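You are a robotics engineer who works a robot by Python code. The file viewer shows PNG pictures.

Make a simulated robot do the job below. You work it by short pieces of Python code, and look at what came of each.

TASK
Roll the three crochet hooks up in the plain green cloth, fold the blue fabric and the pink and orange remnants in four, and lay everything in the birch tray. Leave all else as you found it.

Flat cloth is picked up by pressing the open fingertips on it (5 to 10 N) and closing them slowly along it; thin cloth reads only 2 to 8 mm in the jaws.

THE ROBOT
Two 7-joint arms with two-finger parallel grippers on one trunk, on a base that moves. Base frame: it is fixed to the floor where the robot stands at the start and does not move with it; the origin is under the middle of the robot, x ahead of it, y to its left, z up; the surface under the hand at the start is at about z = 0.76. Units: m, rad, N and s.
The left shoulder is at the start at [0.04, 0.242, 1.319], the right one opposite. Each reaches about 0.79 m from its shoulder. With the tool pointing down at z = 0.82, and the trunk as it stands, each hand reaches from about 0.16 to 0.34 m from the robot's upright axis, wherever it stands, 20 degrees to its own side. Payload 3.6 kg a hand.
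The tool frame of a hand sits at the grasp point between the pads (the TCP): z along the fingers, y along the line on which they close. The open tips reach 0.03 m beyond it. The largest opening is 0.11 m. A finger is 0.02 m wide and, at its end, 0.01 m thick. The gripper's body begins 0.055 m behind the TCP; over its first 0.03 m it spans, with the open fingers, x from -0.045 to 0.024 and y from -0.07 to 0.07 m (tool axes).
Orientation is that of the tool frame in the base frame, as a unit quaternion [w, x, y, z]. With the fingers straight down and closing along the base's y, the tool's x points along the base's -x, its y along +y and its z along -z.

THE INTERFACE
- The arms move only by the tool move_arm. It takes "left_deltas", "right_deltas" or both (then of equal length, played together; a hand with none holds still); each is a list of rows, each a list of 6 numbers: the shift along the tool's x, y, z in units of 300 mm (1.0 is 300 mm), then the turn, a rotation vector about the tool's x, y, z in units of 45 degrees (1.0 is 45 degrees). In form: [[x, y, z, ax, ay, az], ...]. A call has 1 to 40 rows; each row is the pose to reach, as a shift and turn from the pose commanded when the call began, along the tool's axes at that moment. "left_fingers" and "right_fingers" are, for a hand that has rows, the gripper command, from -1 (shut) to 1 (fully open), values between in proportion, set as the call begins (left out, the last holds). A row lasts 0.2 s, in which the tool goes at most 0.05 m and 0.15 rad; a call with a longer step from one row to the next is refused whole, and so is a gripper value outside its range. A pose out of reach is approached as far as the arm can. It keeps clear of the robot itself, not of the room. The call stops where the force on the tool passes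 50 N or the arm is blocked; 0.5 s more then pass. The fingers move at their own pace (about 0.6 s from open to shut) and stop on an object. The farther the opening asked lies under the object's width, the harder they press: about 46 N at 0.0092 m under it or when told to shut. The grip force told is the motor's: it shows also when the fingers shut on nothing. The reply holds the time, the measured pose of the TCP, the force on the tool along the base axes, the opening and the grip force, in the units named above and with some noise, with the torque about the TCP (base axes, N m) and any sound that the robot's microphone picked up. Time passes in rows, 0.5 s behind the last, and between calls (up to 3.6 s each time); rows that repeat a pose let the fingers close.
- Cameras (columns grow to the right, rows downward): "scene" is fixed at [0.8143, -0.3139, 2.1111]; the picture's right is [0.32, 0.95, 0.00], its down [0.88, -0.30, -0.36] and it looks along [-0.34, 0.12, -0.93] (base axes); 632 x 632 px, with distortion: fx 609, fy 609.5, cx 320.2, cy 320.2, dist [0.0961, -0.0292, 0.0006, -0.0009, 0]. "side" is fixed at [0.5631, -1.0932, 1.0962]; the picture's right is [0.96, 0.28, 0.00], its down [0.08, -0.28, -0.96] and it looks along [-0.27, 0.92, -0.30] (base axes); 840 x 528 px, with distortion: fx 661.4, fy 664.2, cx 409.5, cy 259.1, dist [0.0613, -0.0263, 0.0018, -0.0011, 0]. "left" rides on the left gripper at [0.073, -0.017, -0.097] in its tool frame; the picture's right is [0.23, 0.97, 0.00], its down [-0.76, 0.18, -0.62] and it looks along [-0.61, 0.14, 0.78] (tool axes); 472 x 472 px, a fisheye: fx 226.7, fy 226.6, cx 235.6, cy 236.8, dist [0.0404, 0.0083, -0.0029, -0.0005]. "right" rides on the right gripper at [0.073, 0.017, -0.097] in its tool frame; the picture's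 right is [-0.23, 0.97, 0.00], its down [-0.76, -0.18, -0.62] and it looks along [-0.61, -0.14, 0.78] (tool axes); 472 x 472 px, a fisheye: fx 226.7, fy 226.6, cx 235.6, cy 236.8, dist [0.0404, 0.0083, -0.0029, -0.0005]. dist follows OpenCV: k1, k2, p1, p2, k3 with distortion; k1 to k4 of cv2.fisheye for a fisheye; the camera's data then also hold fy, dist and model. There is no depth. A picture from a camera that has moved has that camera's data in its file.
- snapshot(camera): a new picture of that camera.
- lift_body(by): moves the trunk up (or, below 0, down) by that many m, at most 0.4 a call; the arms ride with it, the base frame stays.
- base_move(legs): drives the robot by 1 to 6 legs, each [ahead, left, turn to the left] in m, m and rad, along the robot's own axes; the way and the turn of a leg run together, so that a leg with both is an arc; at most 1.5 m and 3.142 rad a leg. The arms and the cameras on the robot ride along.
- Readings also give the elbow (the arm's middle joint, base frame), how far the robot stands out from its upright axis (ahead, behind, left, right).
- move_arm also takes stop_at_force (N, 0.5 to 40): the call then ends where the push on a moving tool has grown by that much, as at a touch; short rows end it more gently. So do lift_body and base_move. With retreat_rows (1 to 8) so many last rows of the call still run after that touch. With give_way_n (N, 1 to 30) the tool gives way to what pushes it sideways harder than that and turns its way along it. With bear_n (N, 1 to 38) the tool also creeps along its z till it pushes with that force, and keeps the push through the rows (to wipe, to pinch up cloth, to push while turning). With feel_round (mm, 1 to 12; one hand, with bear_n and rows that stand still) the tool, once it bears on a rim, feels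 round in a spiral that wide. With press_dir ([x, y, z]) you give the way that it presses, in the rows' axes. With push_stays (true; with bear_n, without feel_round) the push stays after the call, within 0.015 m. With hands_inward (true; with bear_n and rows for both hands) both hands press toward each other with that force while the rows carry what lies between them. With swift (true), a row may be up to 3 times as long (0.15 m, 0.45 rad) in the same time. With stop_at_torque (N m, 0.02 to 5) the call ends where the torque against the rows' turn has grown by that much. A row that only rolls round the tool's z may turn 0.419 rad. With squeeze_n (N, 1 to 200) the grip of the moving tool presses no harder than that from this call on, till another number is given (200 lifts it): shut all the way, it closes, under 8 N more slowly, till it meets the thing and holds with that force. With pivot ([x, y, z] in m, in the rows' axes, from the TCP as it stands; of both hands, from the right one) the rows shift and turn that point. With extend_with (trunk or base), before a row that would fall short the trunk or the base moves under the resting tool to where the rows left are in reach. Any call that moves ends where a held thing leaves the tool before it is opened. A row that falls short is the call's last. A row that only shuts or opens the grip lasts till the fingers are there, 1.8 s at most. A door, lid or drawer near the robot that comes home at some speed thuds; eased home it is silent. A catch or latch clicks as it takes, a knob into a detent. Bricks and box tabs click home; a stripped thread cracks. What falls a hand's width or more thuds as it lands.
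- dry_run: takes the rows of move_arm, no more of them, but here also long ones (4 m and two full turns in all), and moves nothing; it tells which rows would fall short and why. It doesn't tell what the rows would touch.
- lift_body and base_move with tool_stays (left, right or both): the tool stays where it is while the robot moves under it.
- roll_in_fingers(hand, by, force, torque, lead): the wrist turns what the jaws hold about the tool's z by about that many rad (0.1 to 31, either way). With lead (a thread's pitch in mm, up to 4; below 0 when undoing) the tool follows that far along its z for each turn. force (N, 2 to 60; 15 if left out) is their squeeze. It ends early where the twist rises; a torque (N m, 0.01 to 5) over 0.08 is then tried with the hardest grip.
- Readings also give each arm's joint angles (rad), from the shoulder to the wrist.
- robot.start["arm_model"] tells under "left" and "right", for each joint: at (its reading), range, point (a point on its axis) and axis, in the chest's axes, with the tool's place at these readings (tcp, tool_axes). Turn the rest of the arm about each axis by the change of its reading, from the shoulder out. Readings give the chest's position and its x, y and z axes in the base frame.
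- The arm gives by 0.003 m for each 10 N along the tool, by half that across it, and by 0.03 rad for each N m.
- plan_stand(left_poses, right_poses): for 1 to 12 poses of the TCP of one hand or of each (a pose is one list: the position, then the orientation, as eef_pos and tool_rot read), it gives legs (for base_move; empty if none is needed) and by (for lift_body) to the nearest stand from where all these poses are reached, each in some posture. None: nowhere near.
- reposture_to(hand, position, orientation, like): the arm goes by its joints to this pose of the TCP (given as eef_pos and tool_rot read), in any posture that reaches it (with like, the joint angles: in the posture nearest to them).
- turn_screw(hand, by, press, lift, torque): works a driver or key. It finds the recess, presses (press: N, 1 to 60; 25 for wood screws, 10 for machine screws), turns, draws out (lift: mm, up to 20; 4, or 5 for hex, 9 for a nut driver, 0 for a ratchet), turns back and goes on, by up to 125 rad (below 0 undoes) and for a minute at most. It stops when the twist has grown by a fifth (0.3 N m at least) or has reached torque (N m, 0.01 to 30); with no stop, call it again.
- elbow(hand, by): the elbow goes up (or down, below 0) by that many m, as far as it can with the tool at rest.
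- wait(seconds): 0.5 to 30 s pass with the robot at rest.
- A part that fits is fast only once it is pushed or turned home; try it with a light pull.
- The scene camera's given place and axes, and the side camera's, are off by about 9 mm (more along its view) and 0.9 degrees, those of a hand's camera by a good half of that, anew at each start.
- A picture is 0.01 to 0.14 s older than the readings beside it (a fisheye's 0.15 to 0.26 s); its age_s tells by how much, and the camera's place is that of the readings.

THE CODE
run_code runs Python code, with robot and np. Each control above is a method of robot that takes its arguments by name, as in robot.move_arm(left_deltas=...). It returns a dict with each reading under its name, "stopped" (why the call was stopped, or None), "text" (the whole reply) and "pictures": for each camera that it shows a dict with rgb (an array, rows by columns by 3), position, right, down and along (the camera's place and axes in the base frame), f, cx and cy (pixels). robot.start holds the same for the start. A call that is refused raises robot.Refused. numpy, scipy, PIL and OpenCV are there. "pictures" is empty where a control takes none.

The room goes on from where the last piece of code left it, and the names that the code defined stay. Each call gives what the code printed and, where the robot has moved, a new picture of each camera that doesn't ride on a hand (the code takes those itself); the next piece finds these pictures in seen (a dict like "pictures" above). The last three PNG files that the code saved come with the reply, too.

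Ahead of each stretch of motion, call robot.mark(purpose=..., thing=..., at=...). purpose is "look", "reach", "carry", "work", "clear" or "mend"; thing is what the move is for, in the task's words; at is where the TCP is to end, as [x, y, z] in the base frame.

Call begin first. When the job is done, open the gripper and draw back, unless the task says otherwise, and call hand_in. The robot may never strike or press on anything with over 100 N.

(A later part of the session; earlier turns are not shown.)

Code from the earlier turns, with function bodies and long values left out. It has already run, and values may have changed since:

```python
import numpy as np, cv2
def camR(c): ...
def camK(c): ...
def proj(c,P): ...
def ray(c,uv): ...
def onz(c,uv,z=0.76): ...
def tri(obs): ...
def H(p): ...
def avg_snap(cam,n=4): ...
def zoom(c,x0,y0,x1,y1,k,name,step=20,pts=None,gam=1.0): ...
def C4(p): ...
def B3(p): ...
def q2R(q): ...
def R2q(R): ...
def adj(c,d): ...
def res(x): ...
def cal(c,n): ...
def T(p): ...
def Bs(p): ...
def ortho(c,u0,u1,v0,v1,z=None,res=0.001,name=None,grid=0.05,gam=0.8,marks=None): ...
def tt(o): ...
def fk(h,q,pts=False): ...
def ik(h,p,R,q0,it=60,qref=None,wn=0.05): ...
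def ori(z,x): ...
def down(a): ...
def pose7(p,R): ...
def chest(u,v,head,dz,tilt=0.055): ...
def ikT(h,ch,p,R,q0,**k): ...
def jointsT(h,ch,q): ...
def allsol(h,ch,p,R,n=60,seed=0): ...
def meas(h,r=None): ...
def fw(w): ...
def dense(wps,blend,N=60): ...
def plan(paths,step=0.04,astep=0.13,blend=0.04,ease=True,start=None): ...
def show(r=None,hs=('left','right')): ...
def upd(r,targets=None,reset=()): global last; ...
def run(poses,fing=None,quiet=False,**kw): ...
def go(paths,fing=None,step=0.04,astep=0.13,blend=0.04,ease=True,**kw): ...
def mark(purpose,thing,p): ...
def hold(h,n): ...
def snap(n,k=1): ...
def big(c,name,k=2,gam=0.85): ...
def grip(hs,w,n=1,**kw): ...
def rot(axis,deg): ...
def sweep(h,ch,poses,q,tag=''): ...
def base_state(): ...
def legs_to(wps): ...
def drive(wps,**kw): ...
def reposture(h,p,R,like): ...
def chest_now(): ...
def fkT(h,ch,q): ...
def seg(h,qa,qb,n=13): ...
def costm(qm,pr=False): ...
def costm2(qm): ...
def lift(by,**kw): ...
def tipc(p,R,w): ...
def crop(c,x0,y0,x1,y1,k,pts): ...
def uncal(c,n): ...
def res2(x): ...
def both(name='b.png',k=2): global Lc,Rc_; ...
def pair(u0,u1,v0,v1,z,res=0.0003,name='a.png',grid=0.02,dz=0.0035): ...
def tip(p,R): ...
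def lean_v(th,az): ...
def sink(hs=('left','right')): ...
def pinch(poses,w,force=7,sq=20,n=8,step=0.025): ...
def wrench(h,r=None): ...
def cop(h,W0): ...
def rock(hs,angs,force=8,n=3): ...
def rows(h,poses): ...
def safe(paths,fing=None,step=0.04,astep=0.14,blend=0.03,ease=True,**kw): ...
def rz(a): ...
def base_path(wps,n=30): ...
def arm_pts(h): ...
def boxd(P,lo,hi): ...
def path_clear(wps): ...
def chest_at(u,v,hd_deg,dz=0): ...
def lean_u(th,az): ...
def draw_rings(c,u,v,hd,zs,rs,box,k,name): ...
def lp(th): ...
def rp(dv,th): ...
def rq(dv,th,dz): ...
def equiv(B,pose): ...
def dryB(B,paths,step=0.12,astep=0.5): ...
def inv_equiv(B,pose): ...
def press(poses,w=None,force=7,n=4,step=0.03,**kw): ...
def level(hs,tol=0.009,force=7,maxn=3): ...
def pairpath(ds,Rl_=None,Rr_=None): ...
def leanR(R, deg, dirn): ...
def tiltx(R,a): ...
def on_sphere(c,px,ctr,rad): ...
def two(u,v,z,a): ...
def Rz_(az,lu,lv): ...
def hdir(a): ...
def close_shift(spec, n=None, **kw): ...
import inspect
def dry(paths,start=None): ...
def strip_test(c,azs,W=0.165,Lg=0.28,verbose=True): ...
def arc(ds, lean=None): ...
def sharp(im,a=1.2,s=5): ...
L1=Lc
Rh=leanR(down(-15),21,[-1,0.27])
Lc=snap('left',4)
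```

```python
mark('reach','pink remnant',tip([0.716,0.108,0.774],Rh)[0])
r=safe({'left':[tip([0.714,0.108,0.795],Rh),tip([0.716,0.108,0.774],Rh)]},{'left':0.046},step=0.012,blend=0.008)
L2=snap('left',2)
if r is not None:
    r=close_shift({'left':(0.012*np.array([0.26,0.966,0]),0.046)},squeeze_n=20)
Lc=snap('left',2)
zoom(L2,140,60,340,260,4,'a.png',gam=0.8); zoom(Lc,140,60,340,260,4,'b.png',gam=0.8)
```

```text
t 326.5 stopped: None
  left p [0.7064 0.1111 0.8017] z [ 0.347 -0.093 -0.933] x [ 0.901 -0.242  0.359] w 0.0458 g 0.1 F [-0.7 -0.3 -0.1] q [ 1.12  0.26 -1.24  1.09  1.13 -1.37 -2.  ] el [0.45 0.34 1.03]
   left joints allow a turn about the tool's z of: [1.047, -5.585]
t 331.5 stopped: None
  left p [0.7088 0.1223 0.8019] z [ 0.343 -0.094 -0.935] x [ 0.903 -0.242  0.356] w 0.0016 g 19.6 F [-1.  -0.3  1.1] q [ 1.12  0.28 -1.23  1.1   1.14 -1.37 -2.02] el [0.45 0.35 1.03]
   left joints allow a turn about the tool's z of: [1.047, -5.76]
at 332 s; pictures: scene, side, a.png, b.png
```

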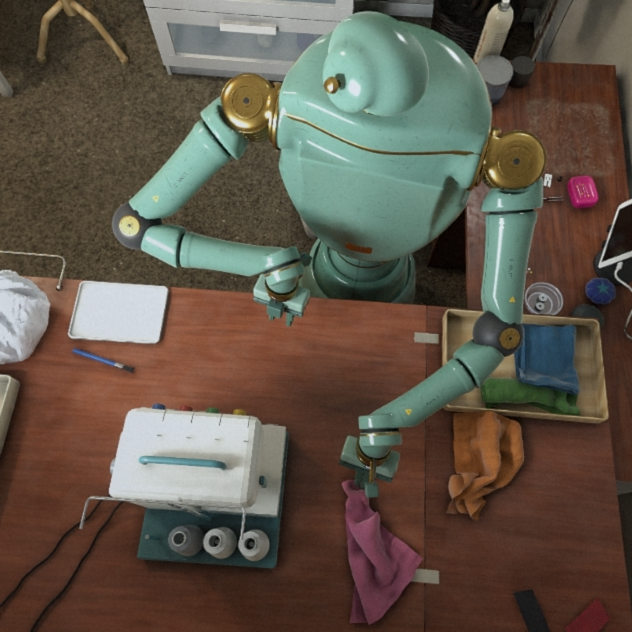

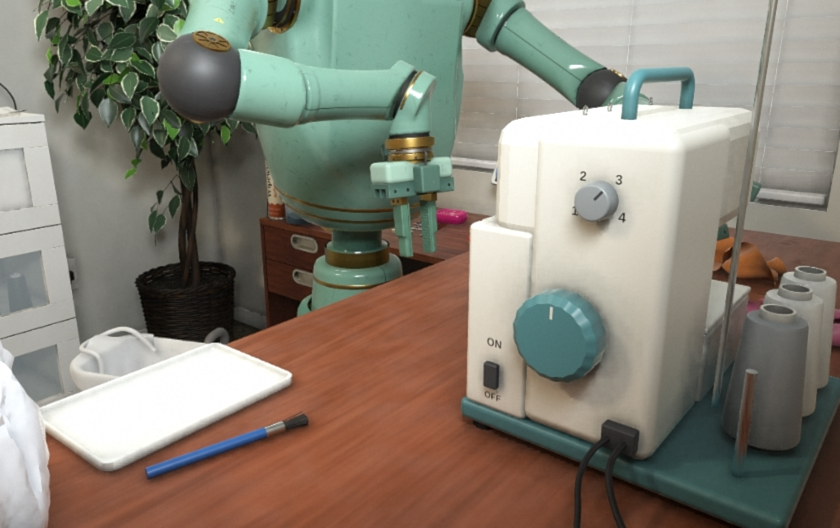

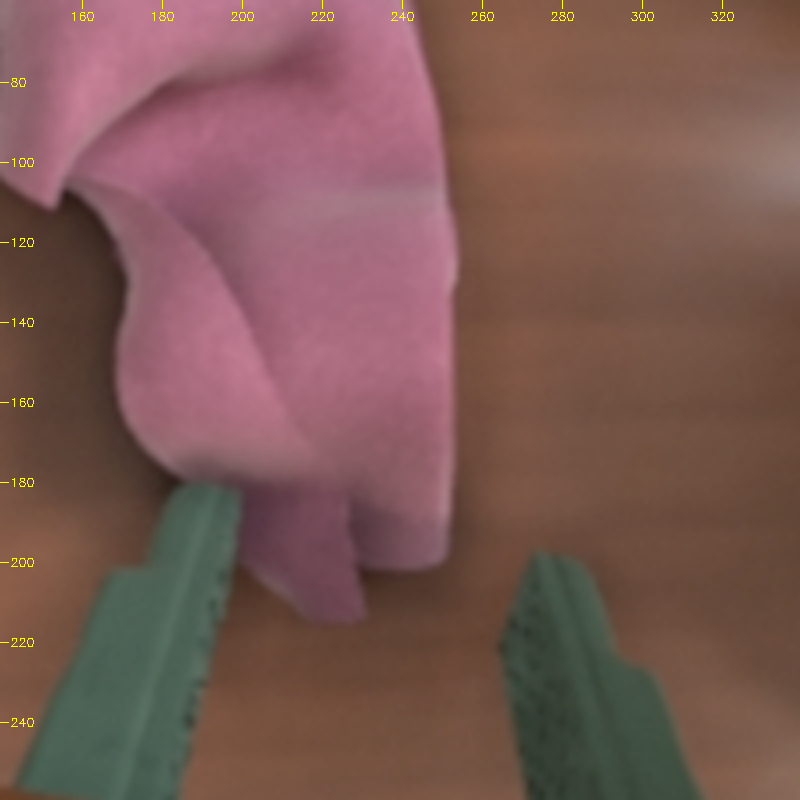

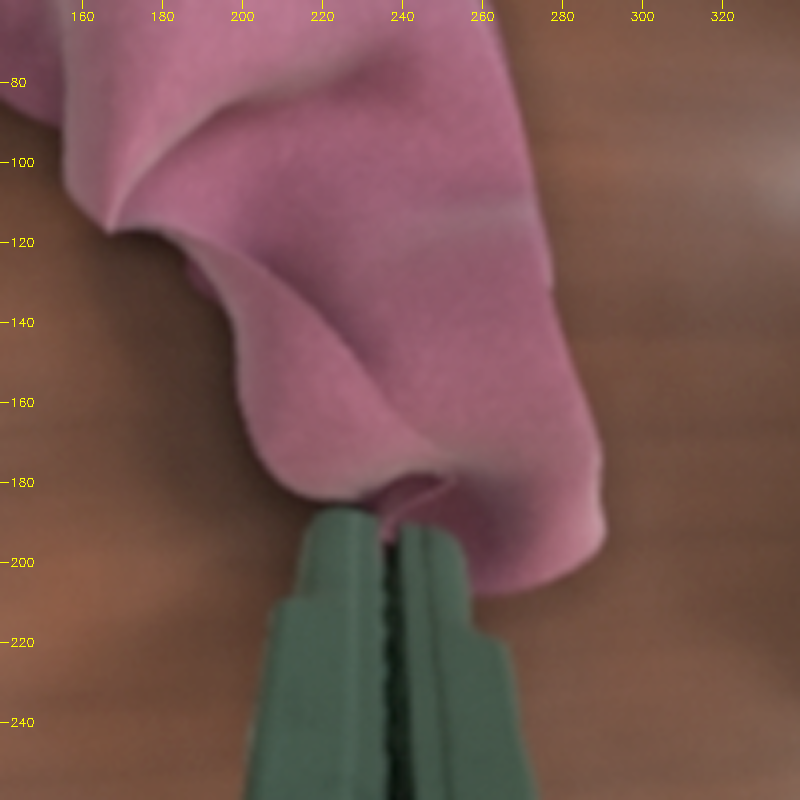

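```python
mark('work','pink remnant',[0.50,0.17,1.07])
r=safe({'left':[tip([0.70,0.125,0.85],leanR(down(0),18,[-1,0.27])),(np.array([0.62,0.15,1.0]),leanR(down(40),8,[-1,0.27])),(np.array([0.50,0.17,1.07]),down(80))]},step=0.035,blend=0.06)
both('b.png'); S=snap('scene',3); zoom(S,300,280,500,560,4,'a.png',gam=0.8)
```

```text
t 334.8 stopped: None
  left p [0.5001 0.1704 1.0701] z [ 0.002 -0.001 -1.   ] x [ 0.169  0.986 -0.001] w 0.0016 g 19.0 F [-0.1  0.3  0. ] q [ 1.81  0.66 -1.47  2.06  2.41 -2.06  0.54] el [0.48 0.46 1.23]
   left joints allow a turn about the tool's z of: [4.014, -3.316]
at 336 s; pictures: scene, side, b.png, a.png
```

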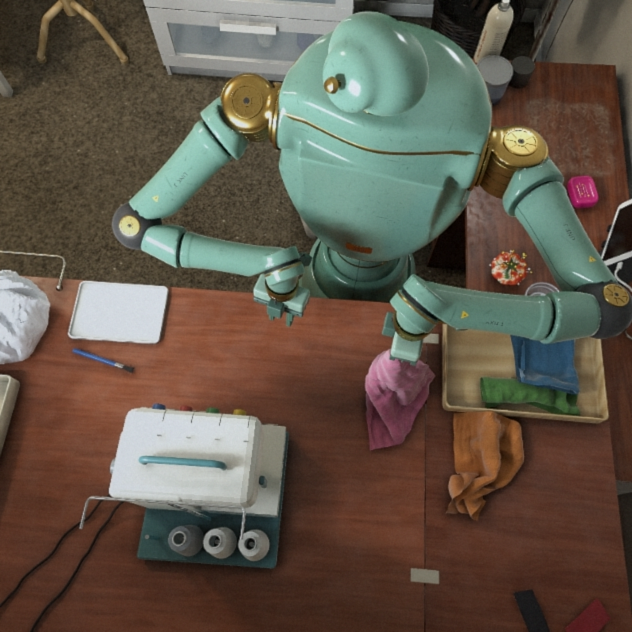

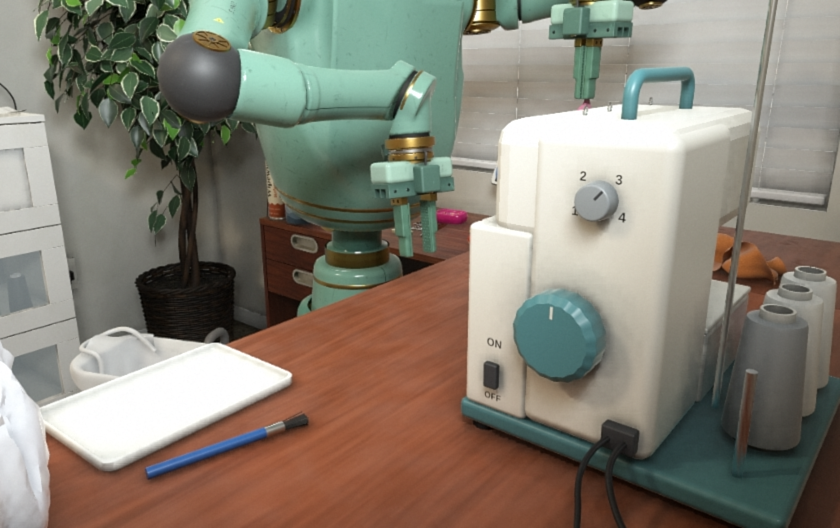

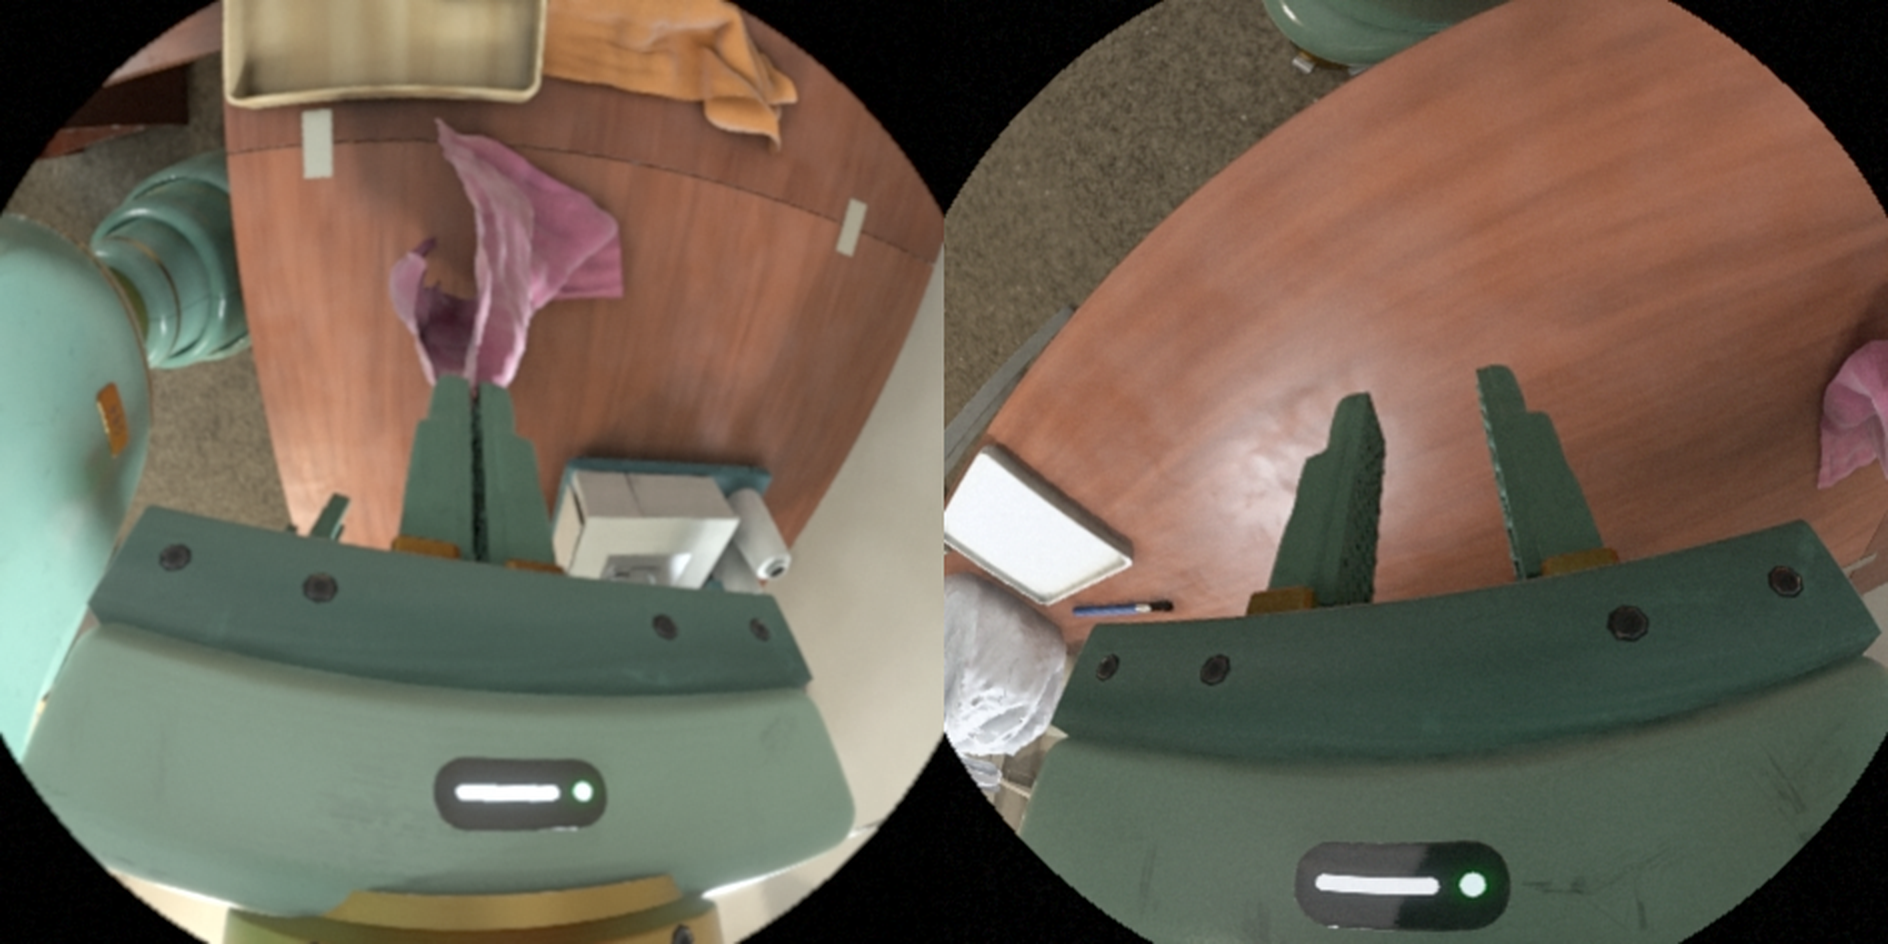

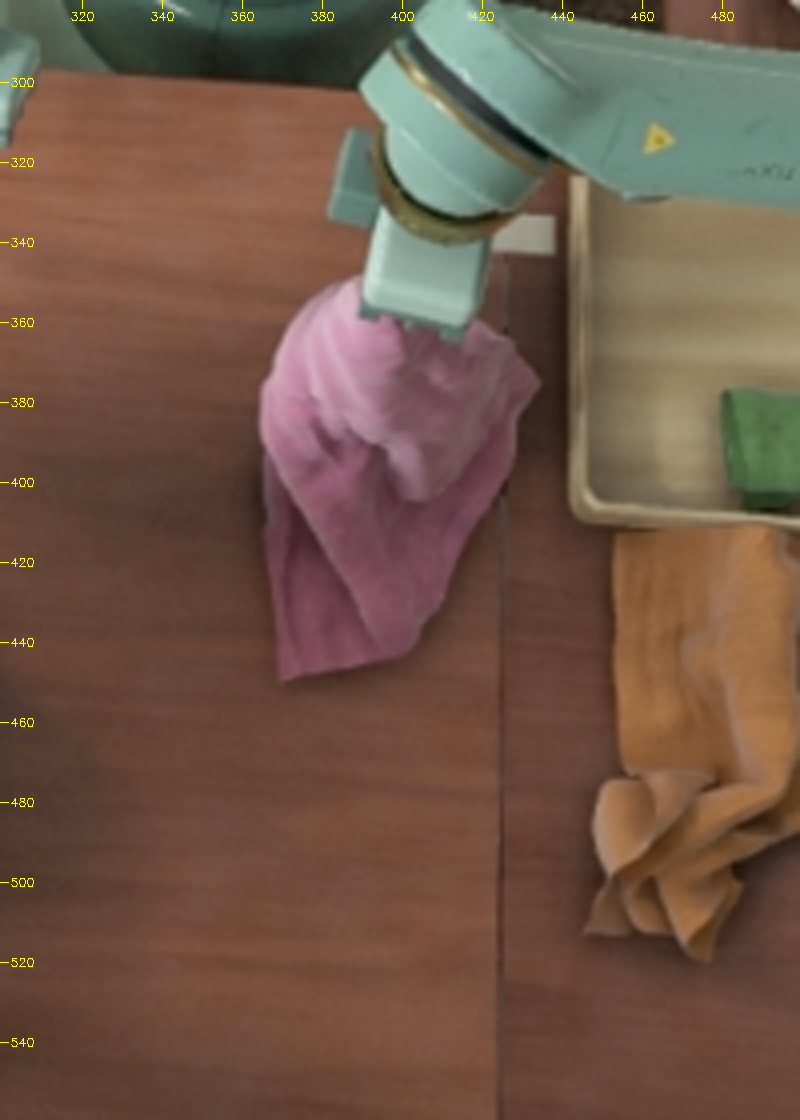

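```python
Lc=snap('left',4); zoom(Lc,170,40,330,210,7,'a.png',gam=0.8)
o=tri([(S,(434.5,375)),(Lc,(219,59.5))]); A=T(o[0]); print('A',A,o[1:])
o=tri([(S,(369.5,450)),(Lc,(311,148))]); B=T(o[0]); print('B',B,o[1:])
Dp=meas('left')[0]+[0,0,-0.03]; print('DA',np.linalg.norm(A-Dp))
for z in (0.765,0.79,0.82): 
    Cc=T(onz(Lc,(217,119),z))[0]; print(z,Cc,np.linalg.norm(Cc-Dp))
Rc_=snap('right',4); zoom(Rc_,400,140,472,260,8,'b.png',gam=0.8)
```

```text
A [0.4759 0.2742 0.8078] ([array([1. , 0.4]), array([-0.6,  1.4])],)
B [0.6454 0.1391 0.7706] ([array([0.8, 0.6]), array([-0.8,  0.9])],)
DA 0.25554877937590986
0.765 [0.4744 0.1787 0.765 ] 0.27642645709476477
0.79 [0.4758 0.1827 0.79  ] 0.2515879504450409
0.82 [0.4774 0.1876 0.82  ] 0.2219385366878808
at 336 s; pictures: a.png, b.png
```

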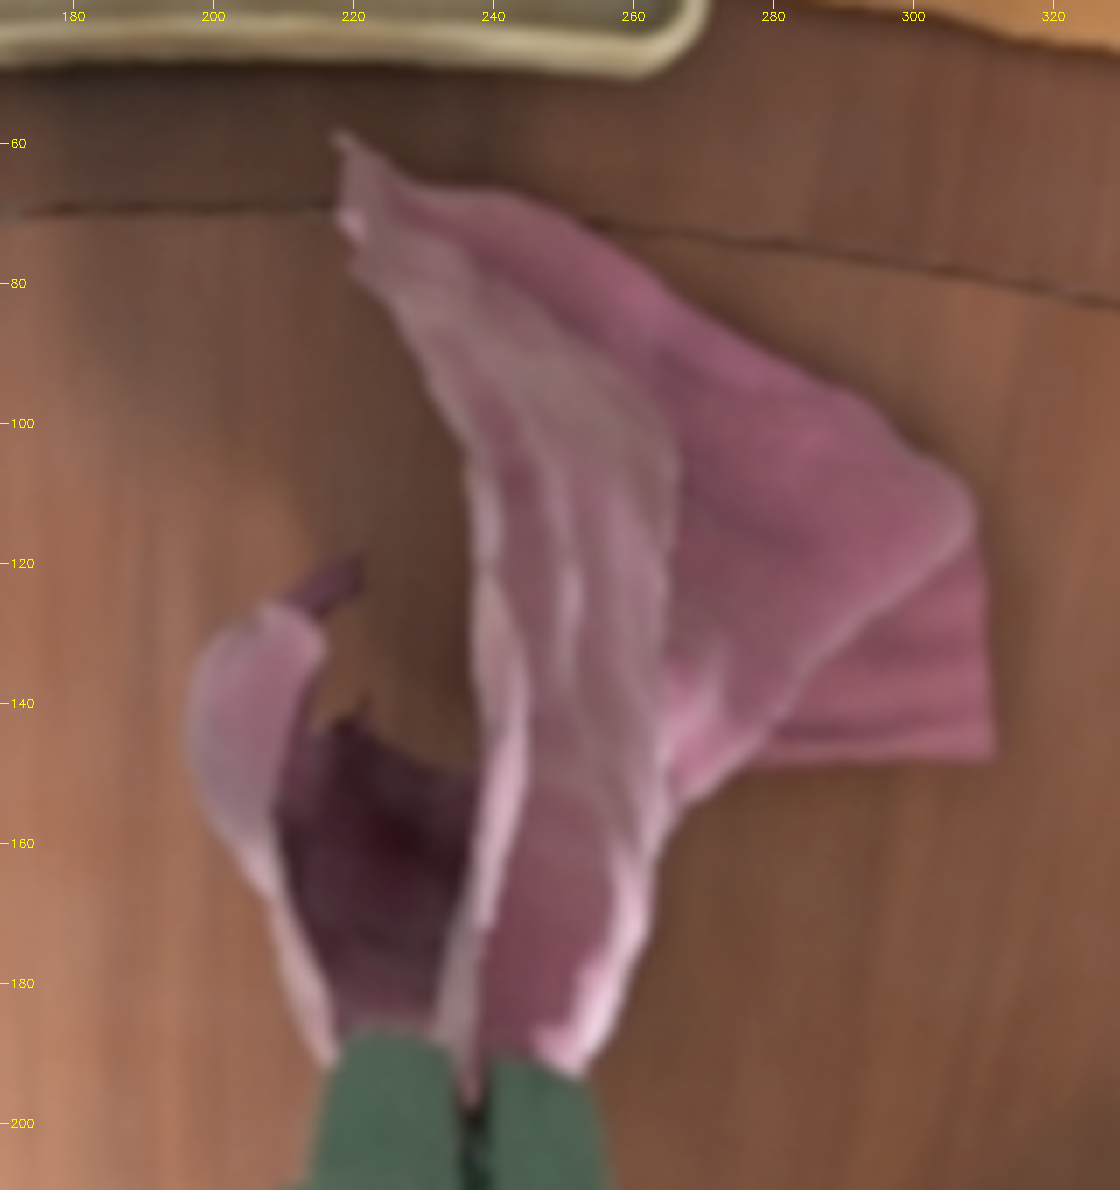

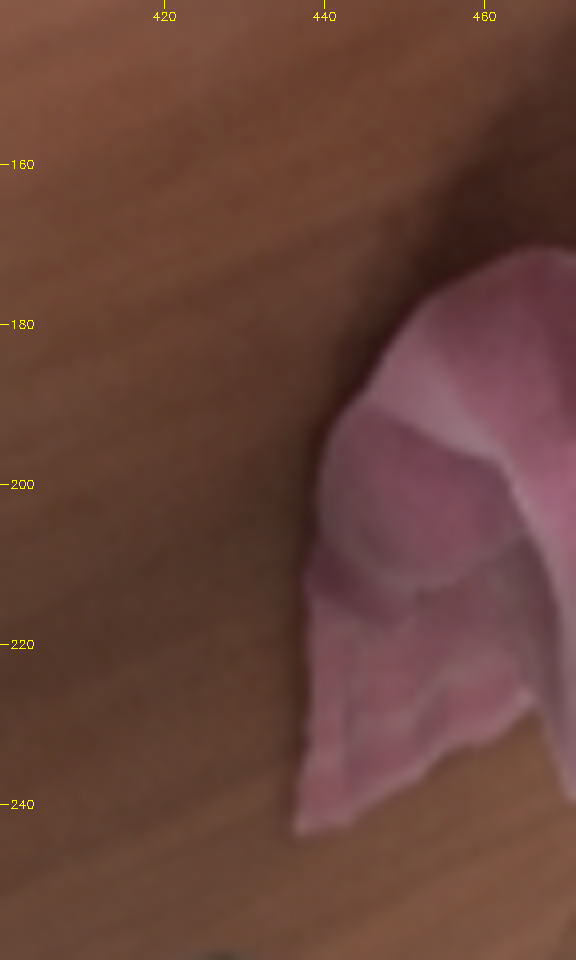

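```python
mark('work','pink remnant',[0.655,0.185,0.935])
R8=down(75)
r=safe({'left':[(np.array([0.45,0.13,1.105]),down(80)),(np.array([0.53,0.15,1.07]),down(80)),(np.array([0.60,0.17,1.01]),R8),(np.array([0.655,0.185,0.935]),leanR(R8,5,[-1,0.3]))]},step=0.028,blend=0.035)
both('b.png'); S=snap('scene',3); ortho(S,0.30,0.75,-0.05,0.40,z=0.77,res=0.0005,name='a.png')
```

```text
t 339.3 stopped: None
  left p [0.6552 0.1848 0.9351] z [ 0.078 -0.023 -0.997] x [ 0.261  0.965 -0.002] w 0.0016 g 19.6 F [-0.3 -0.3  0.2] q [ 1.37  0.55 -1.28  1.48  1.84 -1.94 -0.15] el [0.47 0.43 1.11]
   left joints allow a turn about the tool's z of: [2.967, -3.316]
at 339 s; pictures: scene, side, b.png, a.png
```

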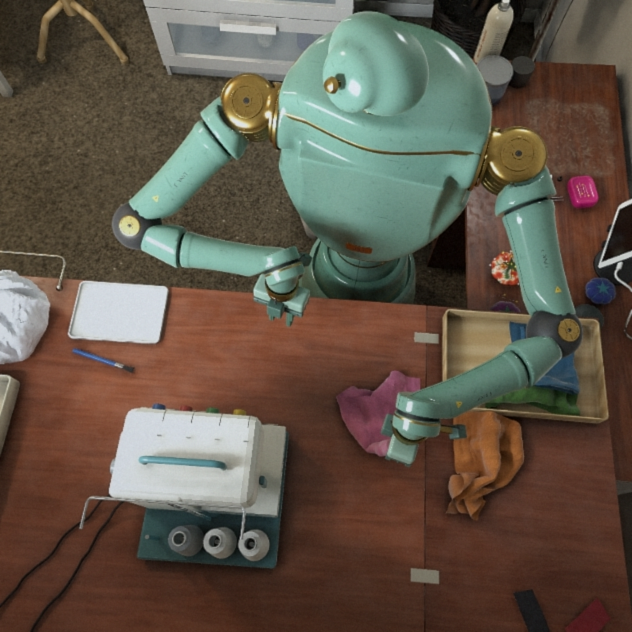

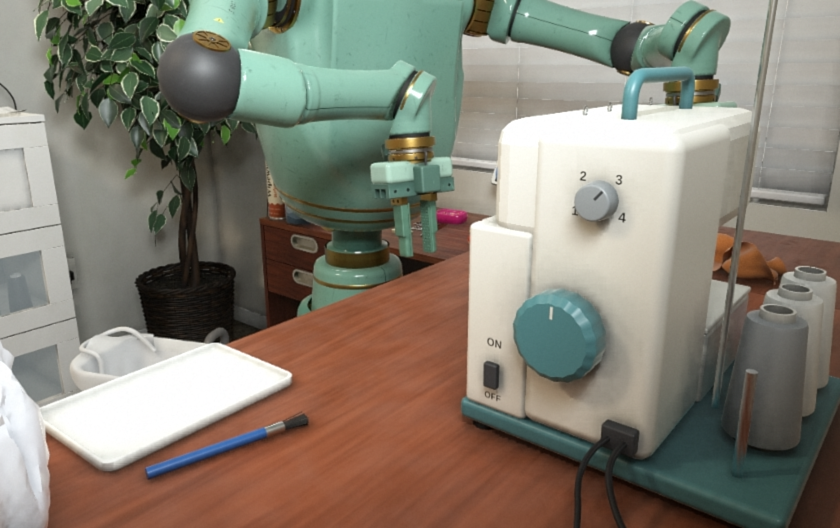

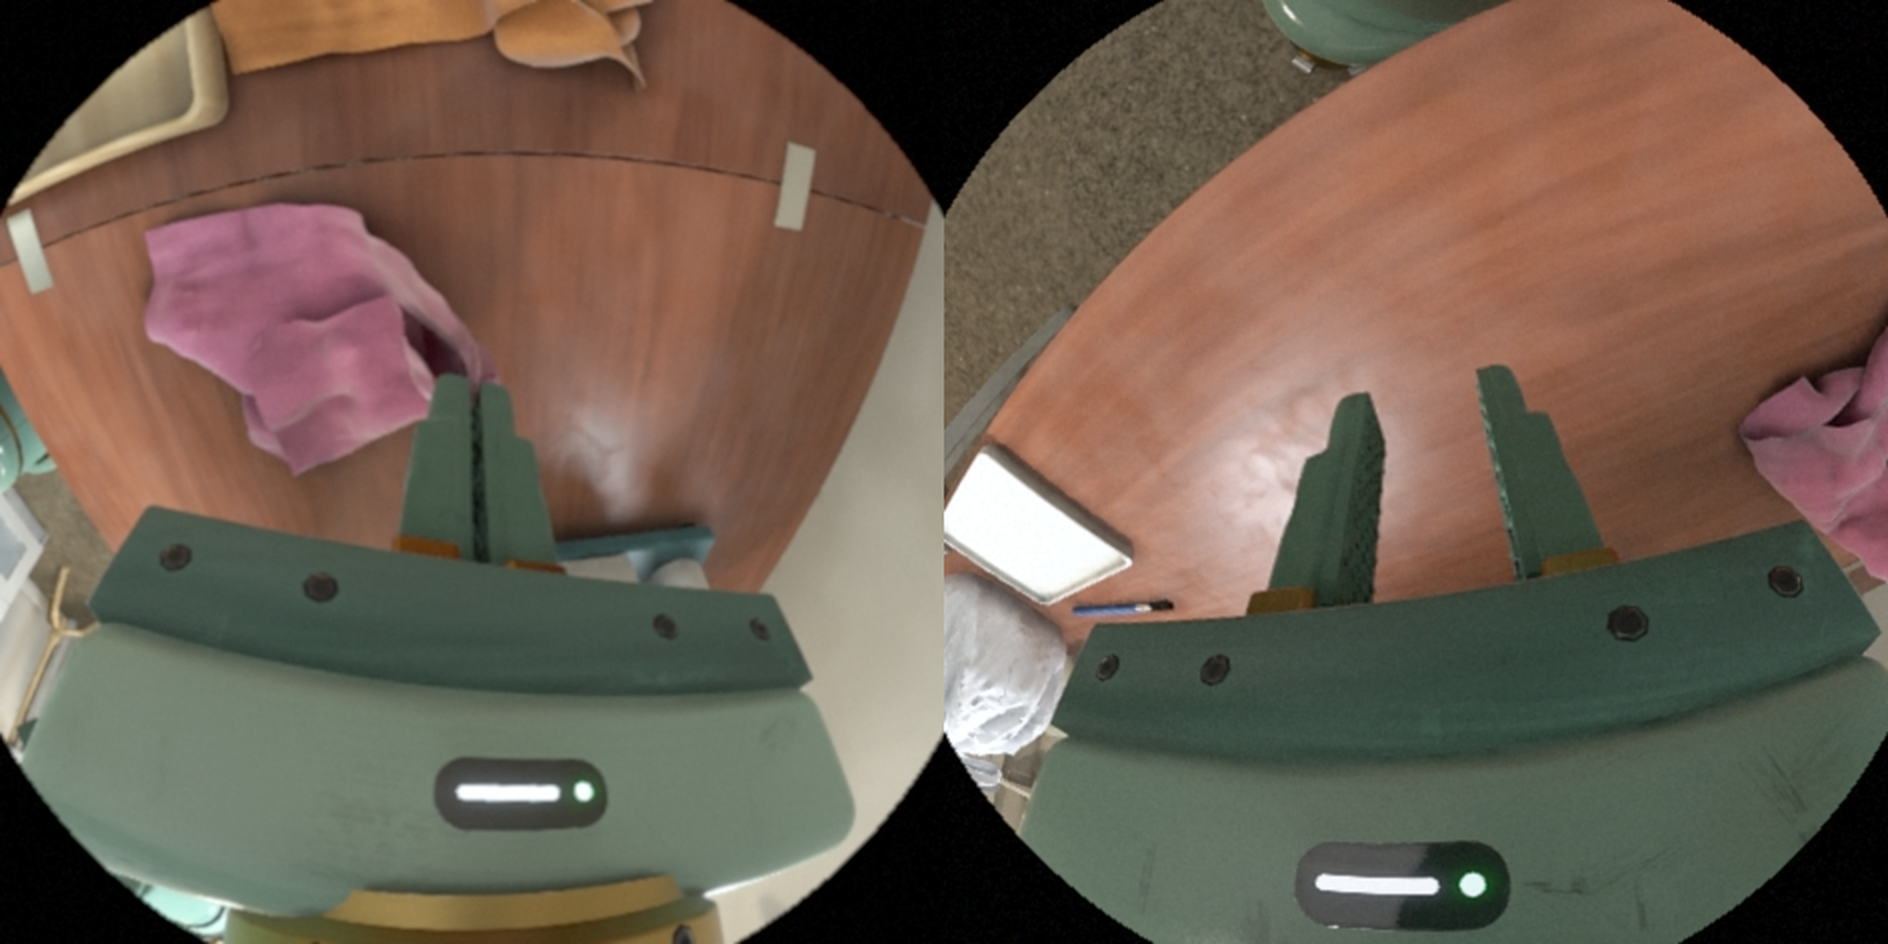

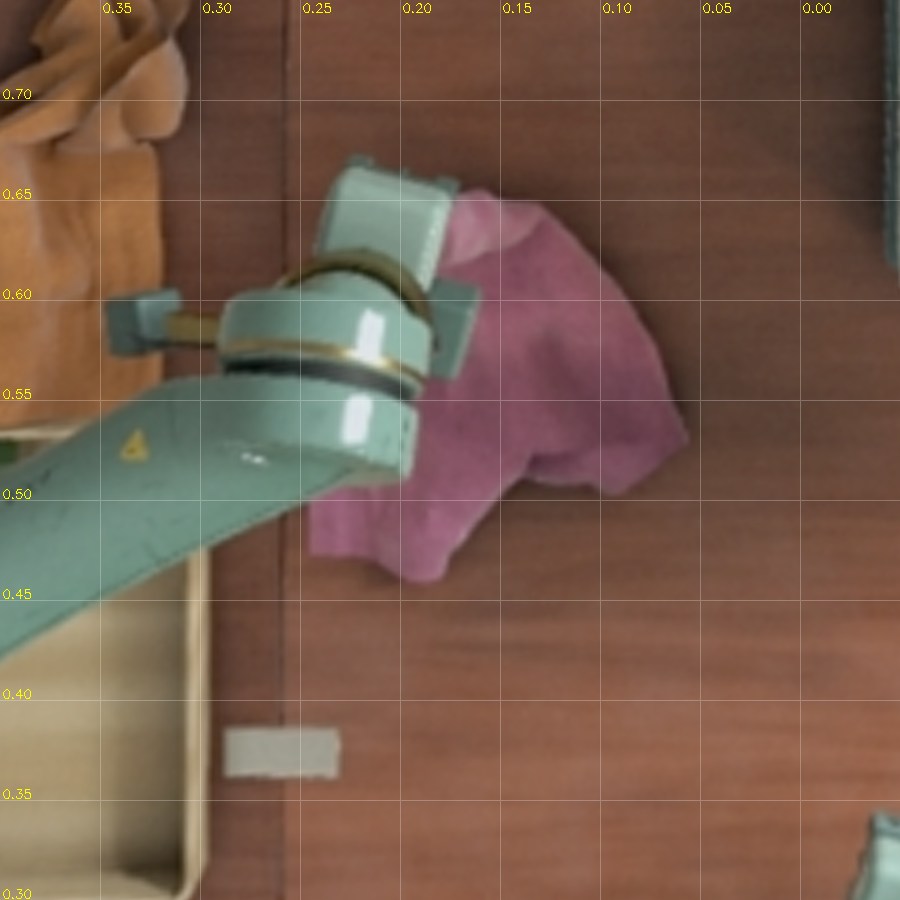

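```python
Lc=snap('left',6); zoom(Lc,60,85,260,250,7,'a.png',gam=0.9)
Rc_=snap('right',6); zoom(Rc_,385,150,472,300,8,'b.png',gam=0.8)
```

```text
at 339 s; pictures: a.png, b.png
```

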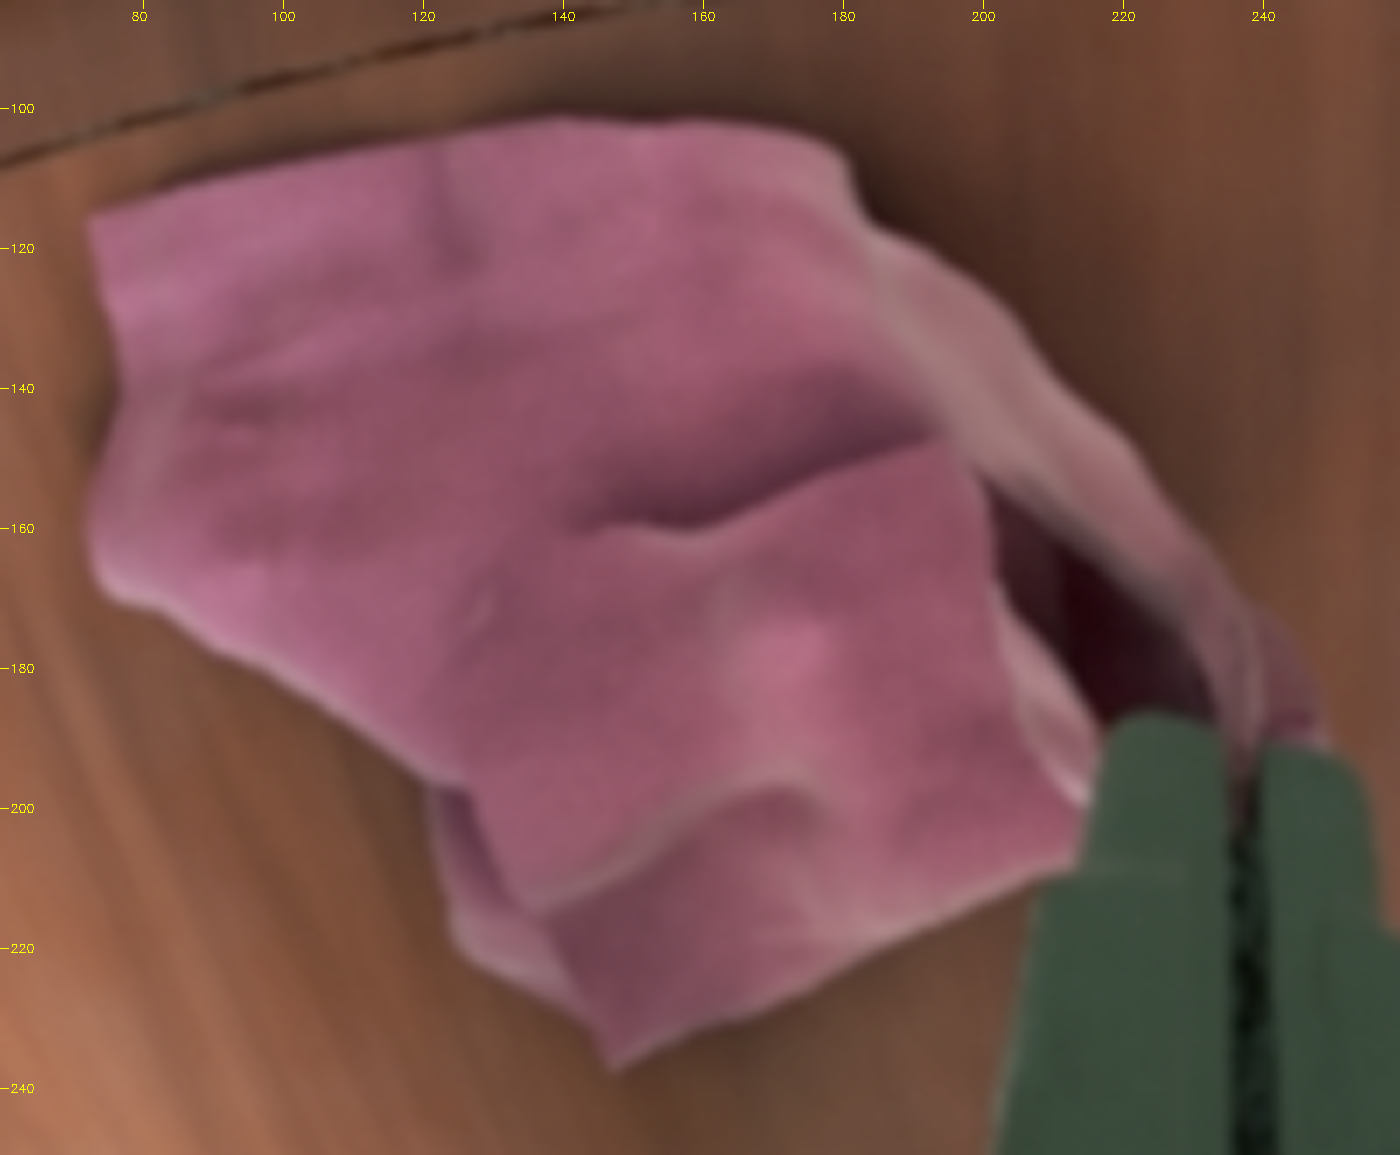

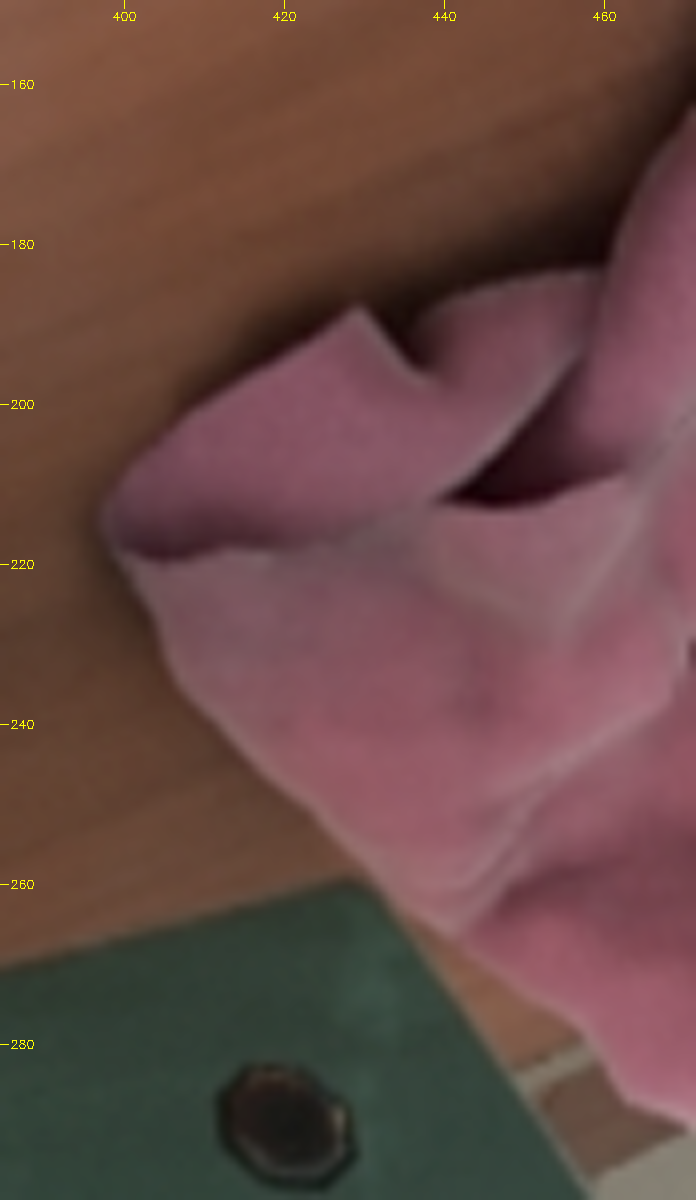

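```python
ortho(Lc,0.42,0.68,0.04,0.30,z=0.767,res=0.0003,grid=0.02,name='a.png')
for p,az in [((0.487,0.222),175),((0.487,0.222),190),((0.487,0.21),175),((0.487,0.235),175)]:
    print(p,az,dry({'right':[(np.array([0.44,0.1,0.86]),down(az)),(np.array([p[0],p[1],0.85]),down(az)),(np.array([p[0],p[1],0.788]),down(az))]})[:300])
```

```text
(0.487, 0.222) 175 right hand would fall short: row 3 (row 3: joint 2 at its end (1 is at the shoulder); short by 0.013 m and 0.0 rad; the last pose is in reach with the trunk moved by -0.05 m; with extend_with the robot looks for a place from which the rows are in reach)
(0.487, 0.222) 190 right hand would fall short: row 3 (row 3: joint 2 at its end (1 is at the shoulder); short by 0.013 m and 0.0 rad; the last pose is in reach with the trunk moved by -0.05 m; with extend_with the robot looks for a place from which the rows are in reach)
(0.487, 0.21) 175 every row is in reach
(0.487, 0.235) 175 right hand would fall short: row 2, 3 (row 2: joint 2 at its end (1 is at the shoulder); short by 0.005 m and 0.0 rad; the last pose is in reach with the trunk moved by -0.1 m; with extend_with the robot looks for a place from which the rows are in reach)
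at 339 s; pictures: scene, side, a.png
```

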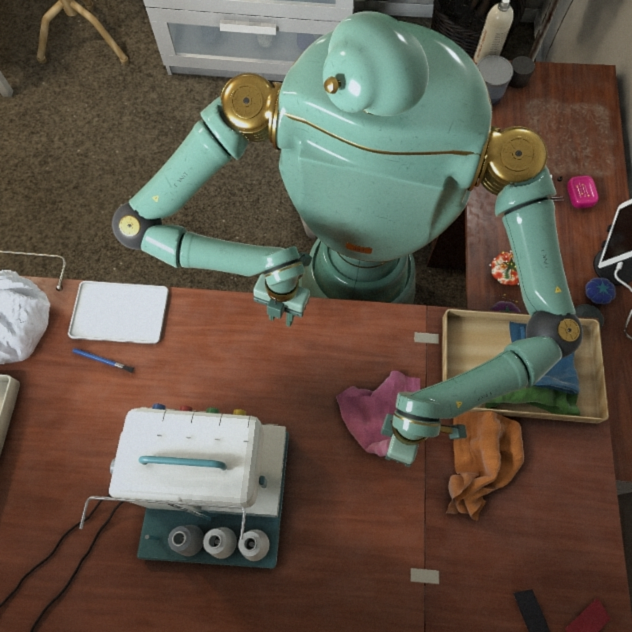

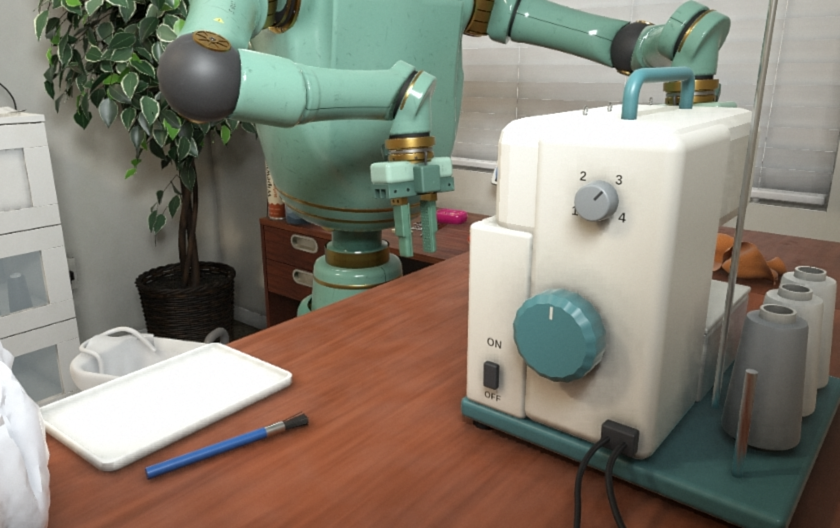

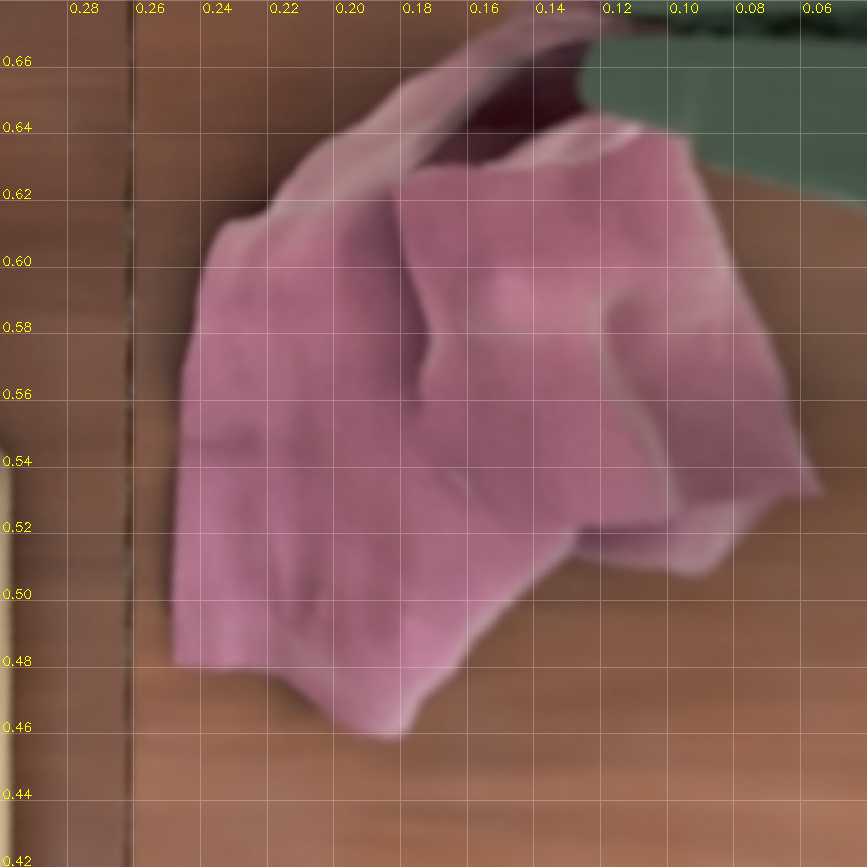

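```python
mark('reach','pink remnant',[0.485,0.226,0.79])
u0,v0,h0=base_state()
r=drive([(u0,v0,-3.0)],tool_stays='left')
print(dry({'right':[(np.array([0.44,0.1,0.86]),down(178)),(np.array([0.485,0.228,0.85]),down(178)),(np.array([0.485,0.228,0.788]),down(178))]})[:300])
r=safe({'right':[(np.array([0.43,0.10,0.865]),down(176)),(np.array([0.478,0.222,0.835]),down(178))]},{'right':0.03},step=0.04,blend=0.06)
Rc_=snap('right',4); ortho(Rc_,0.42,0.62,0.10,0.30,z=0.762,res=0.00025,grid=0.02,name='a.png'); zoom(Rc_,100,100,380,310,4,'b.png',gam=0.8)
```

```text
legs [[0.    0.    0.126]]
t 340.9 stopped: None
  left p [0.6555 0.184  0.9352] z [ 0.082 -0.024 -0.996] x [ 0.261  0.965 -0.002] w 0.0016 g 19.1 F [-0.5 -0.2 -0.1] q [ 1.4   0.33 -1.29  1.3   1.81 -1.93 -0.25] el [0.45 0.41 1.11]
  right p [ 0.3917 -0.0333  0.8597] z [ 0.123 -0.019 -0.992] x [-0.981  0.15  -0.124] w 0.0304 g 0.0 F [0.3 0.8 0.5] q [ 1.24  0.68 -1.67  2.31  1.52 -1.89  2.37] el [ 0.36 -0.32  1.08]
base 0.079 0.11 -3.0
every row is in reach
t 343.4 stopped: None
  right p [0.4777 0.2224 0.835 ] z [-0.002 -0.002 -1.   ] x [-0.999  0.039  0.002] w 0.0304 g 0.0 F [0.2 0.5 0.6] q [ 1.23 -0.2  -1.57  1.23  1.67 -1.82  2.01] el [ 0.4  -0.06  1.06]
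   right joints allow a turn about the tool's z of: [1.047, -4.887]
at 343 s; pictures: scene, side, a.png, b.png
```

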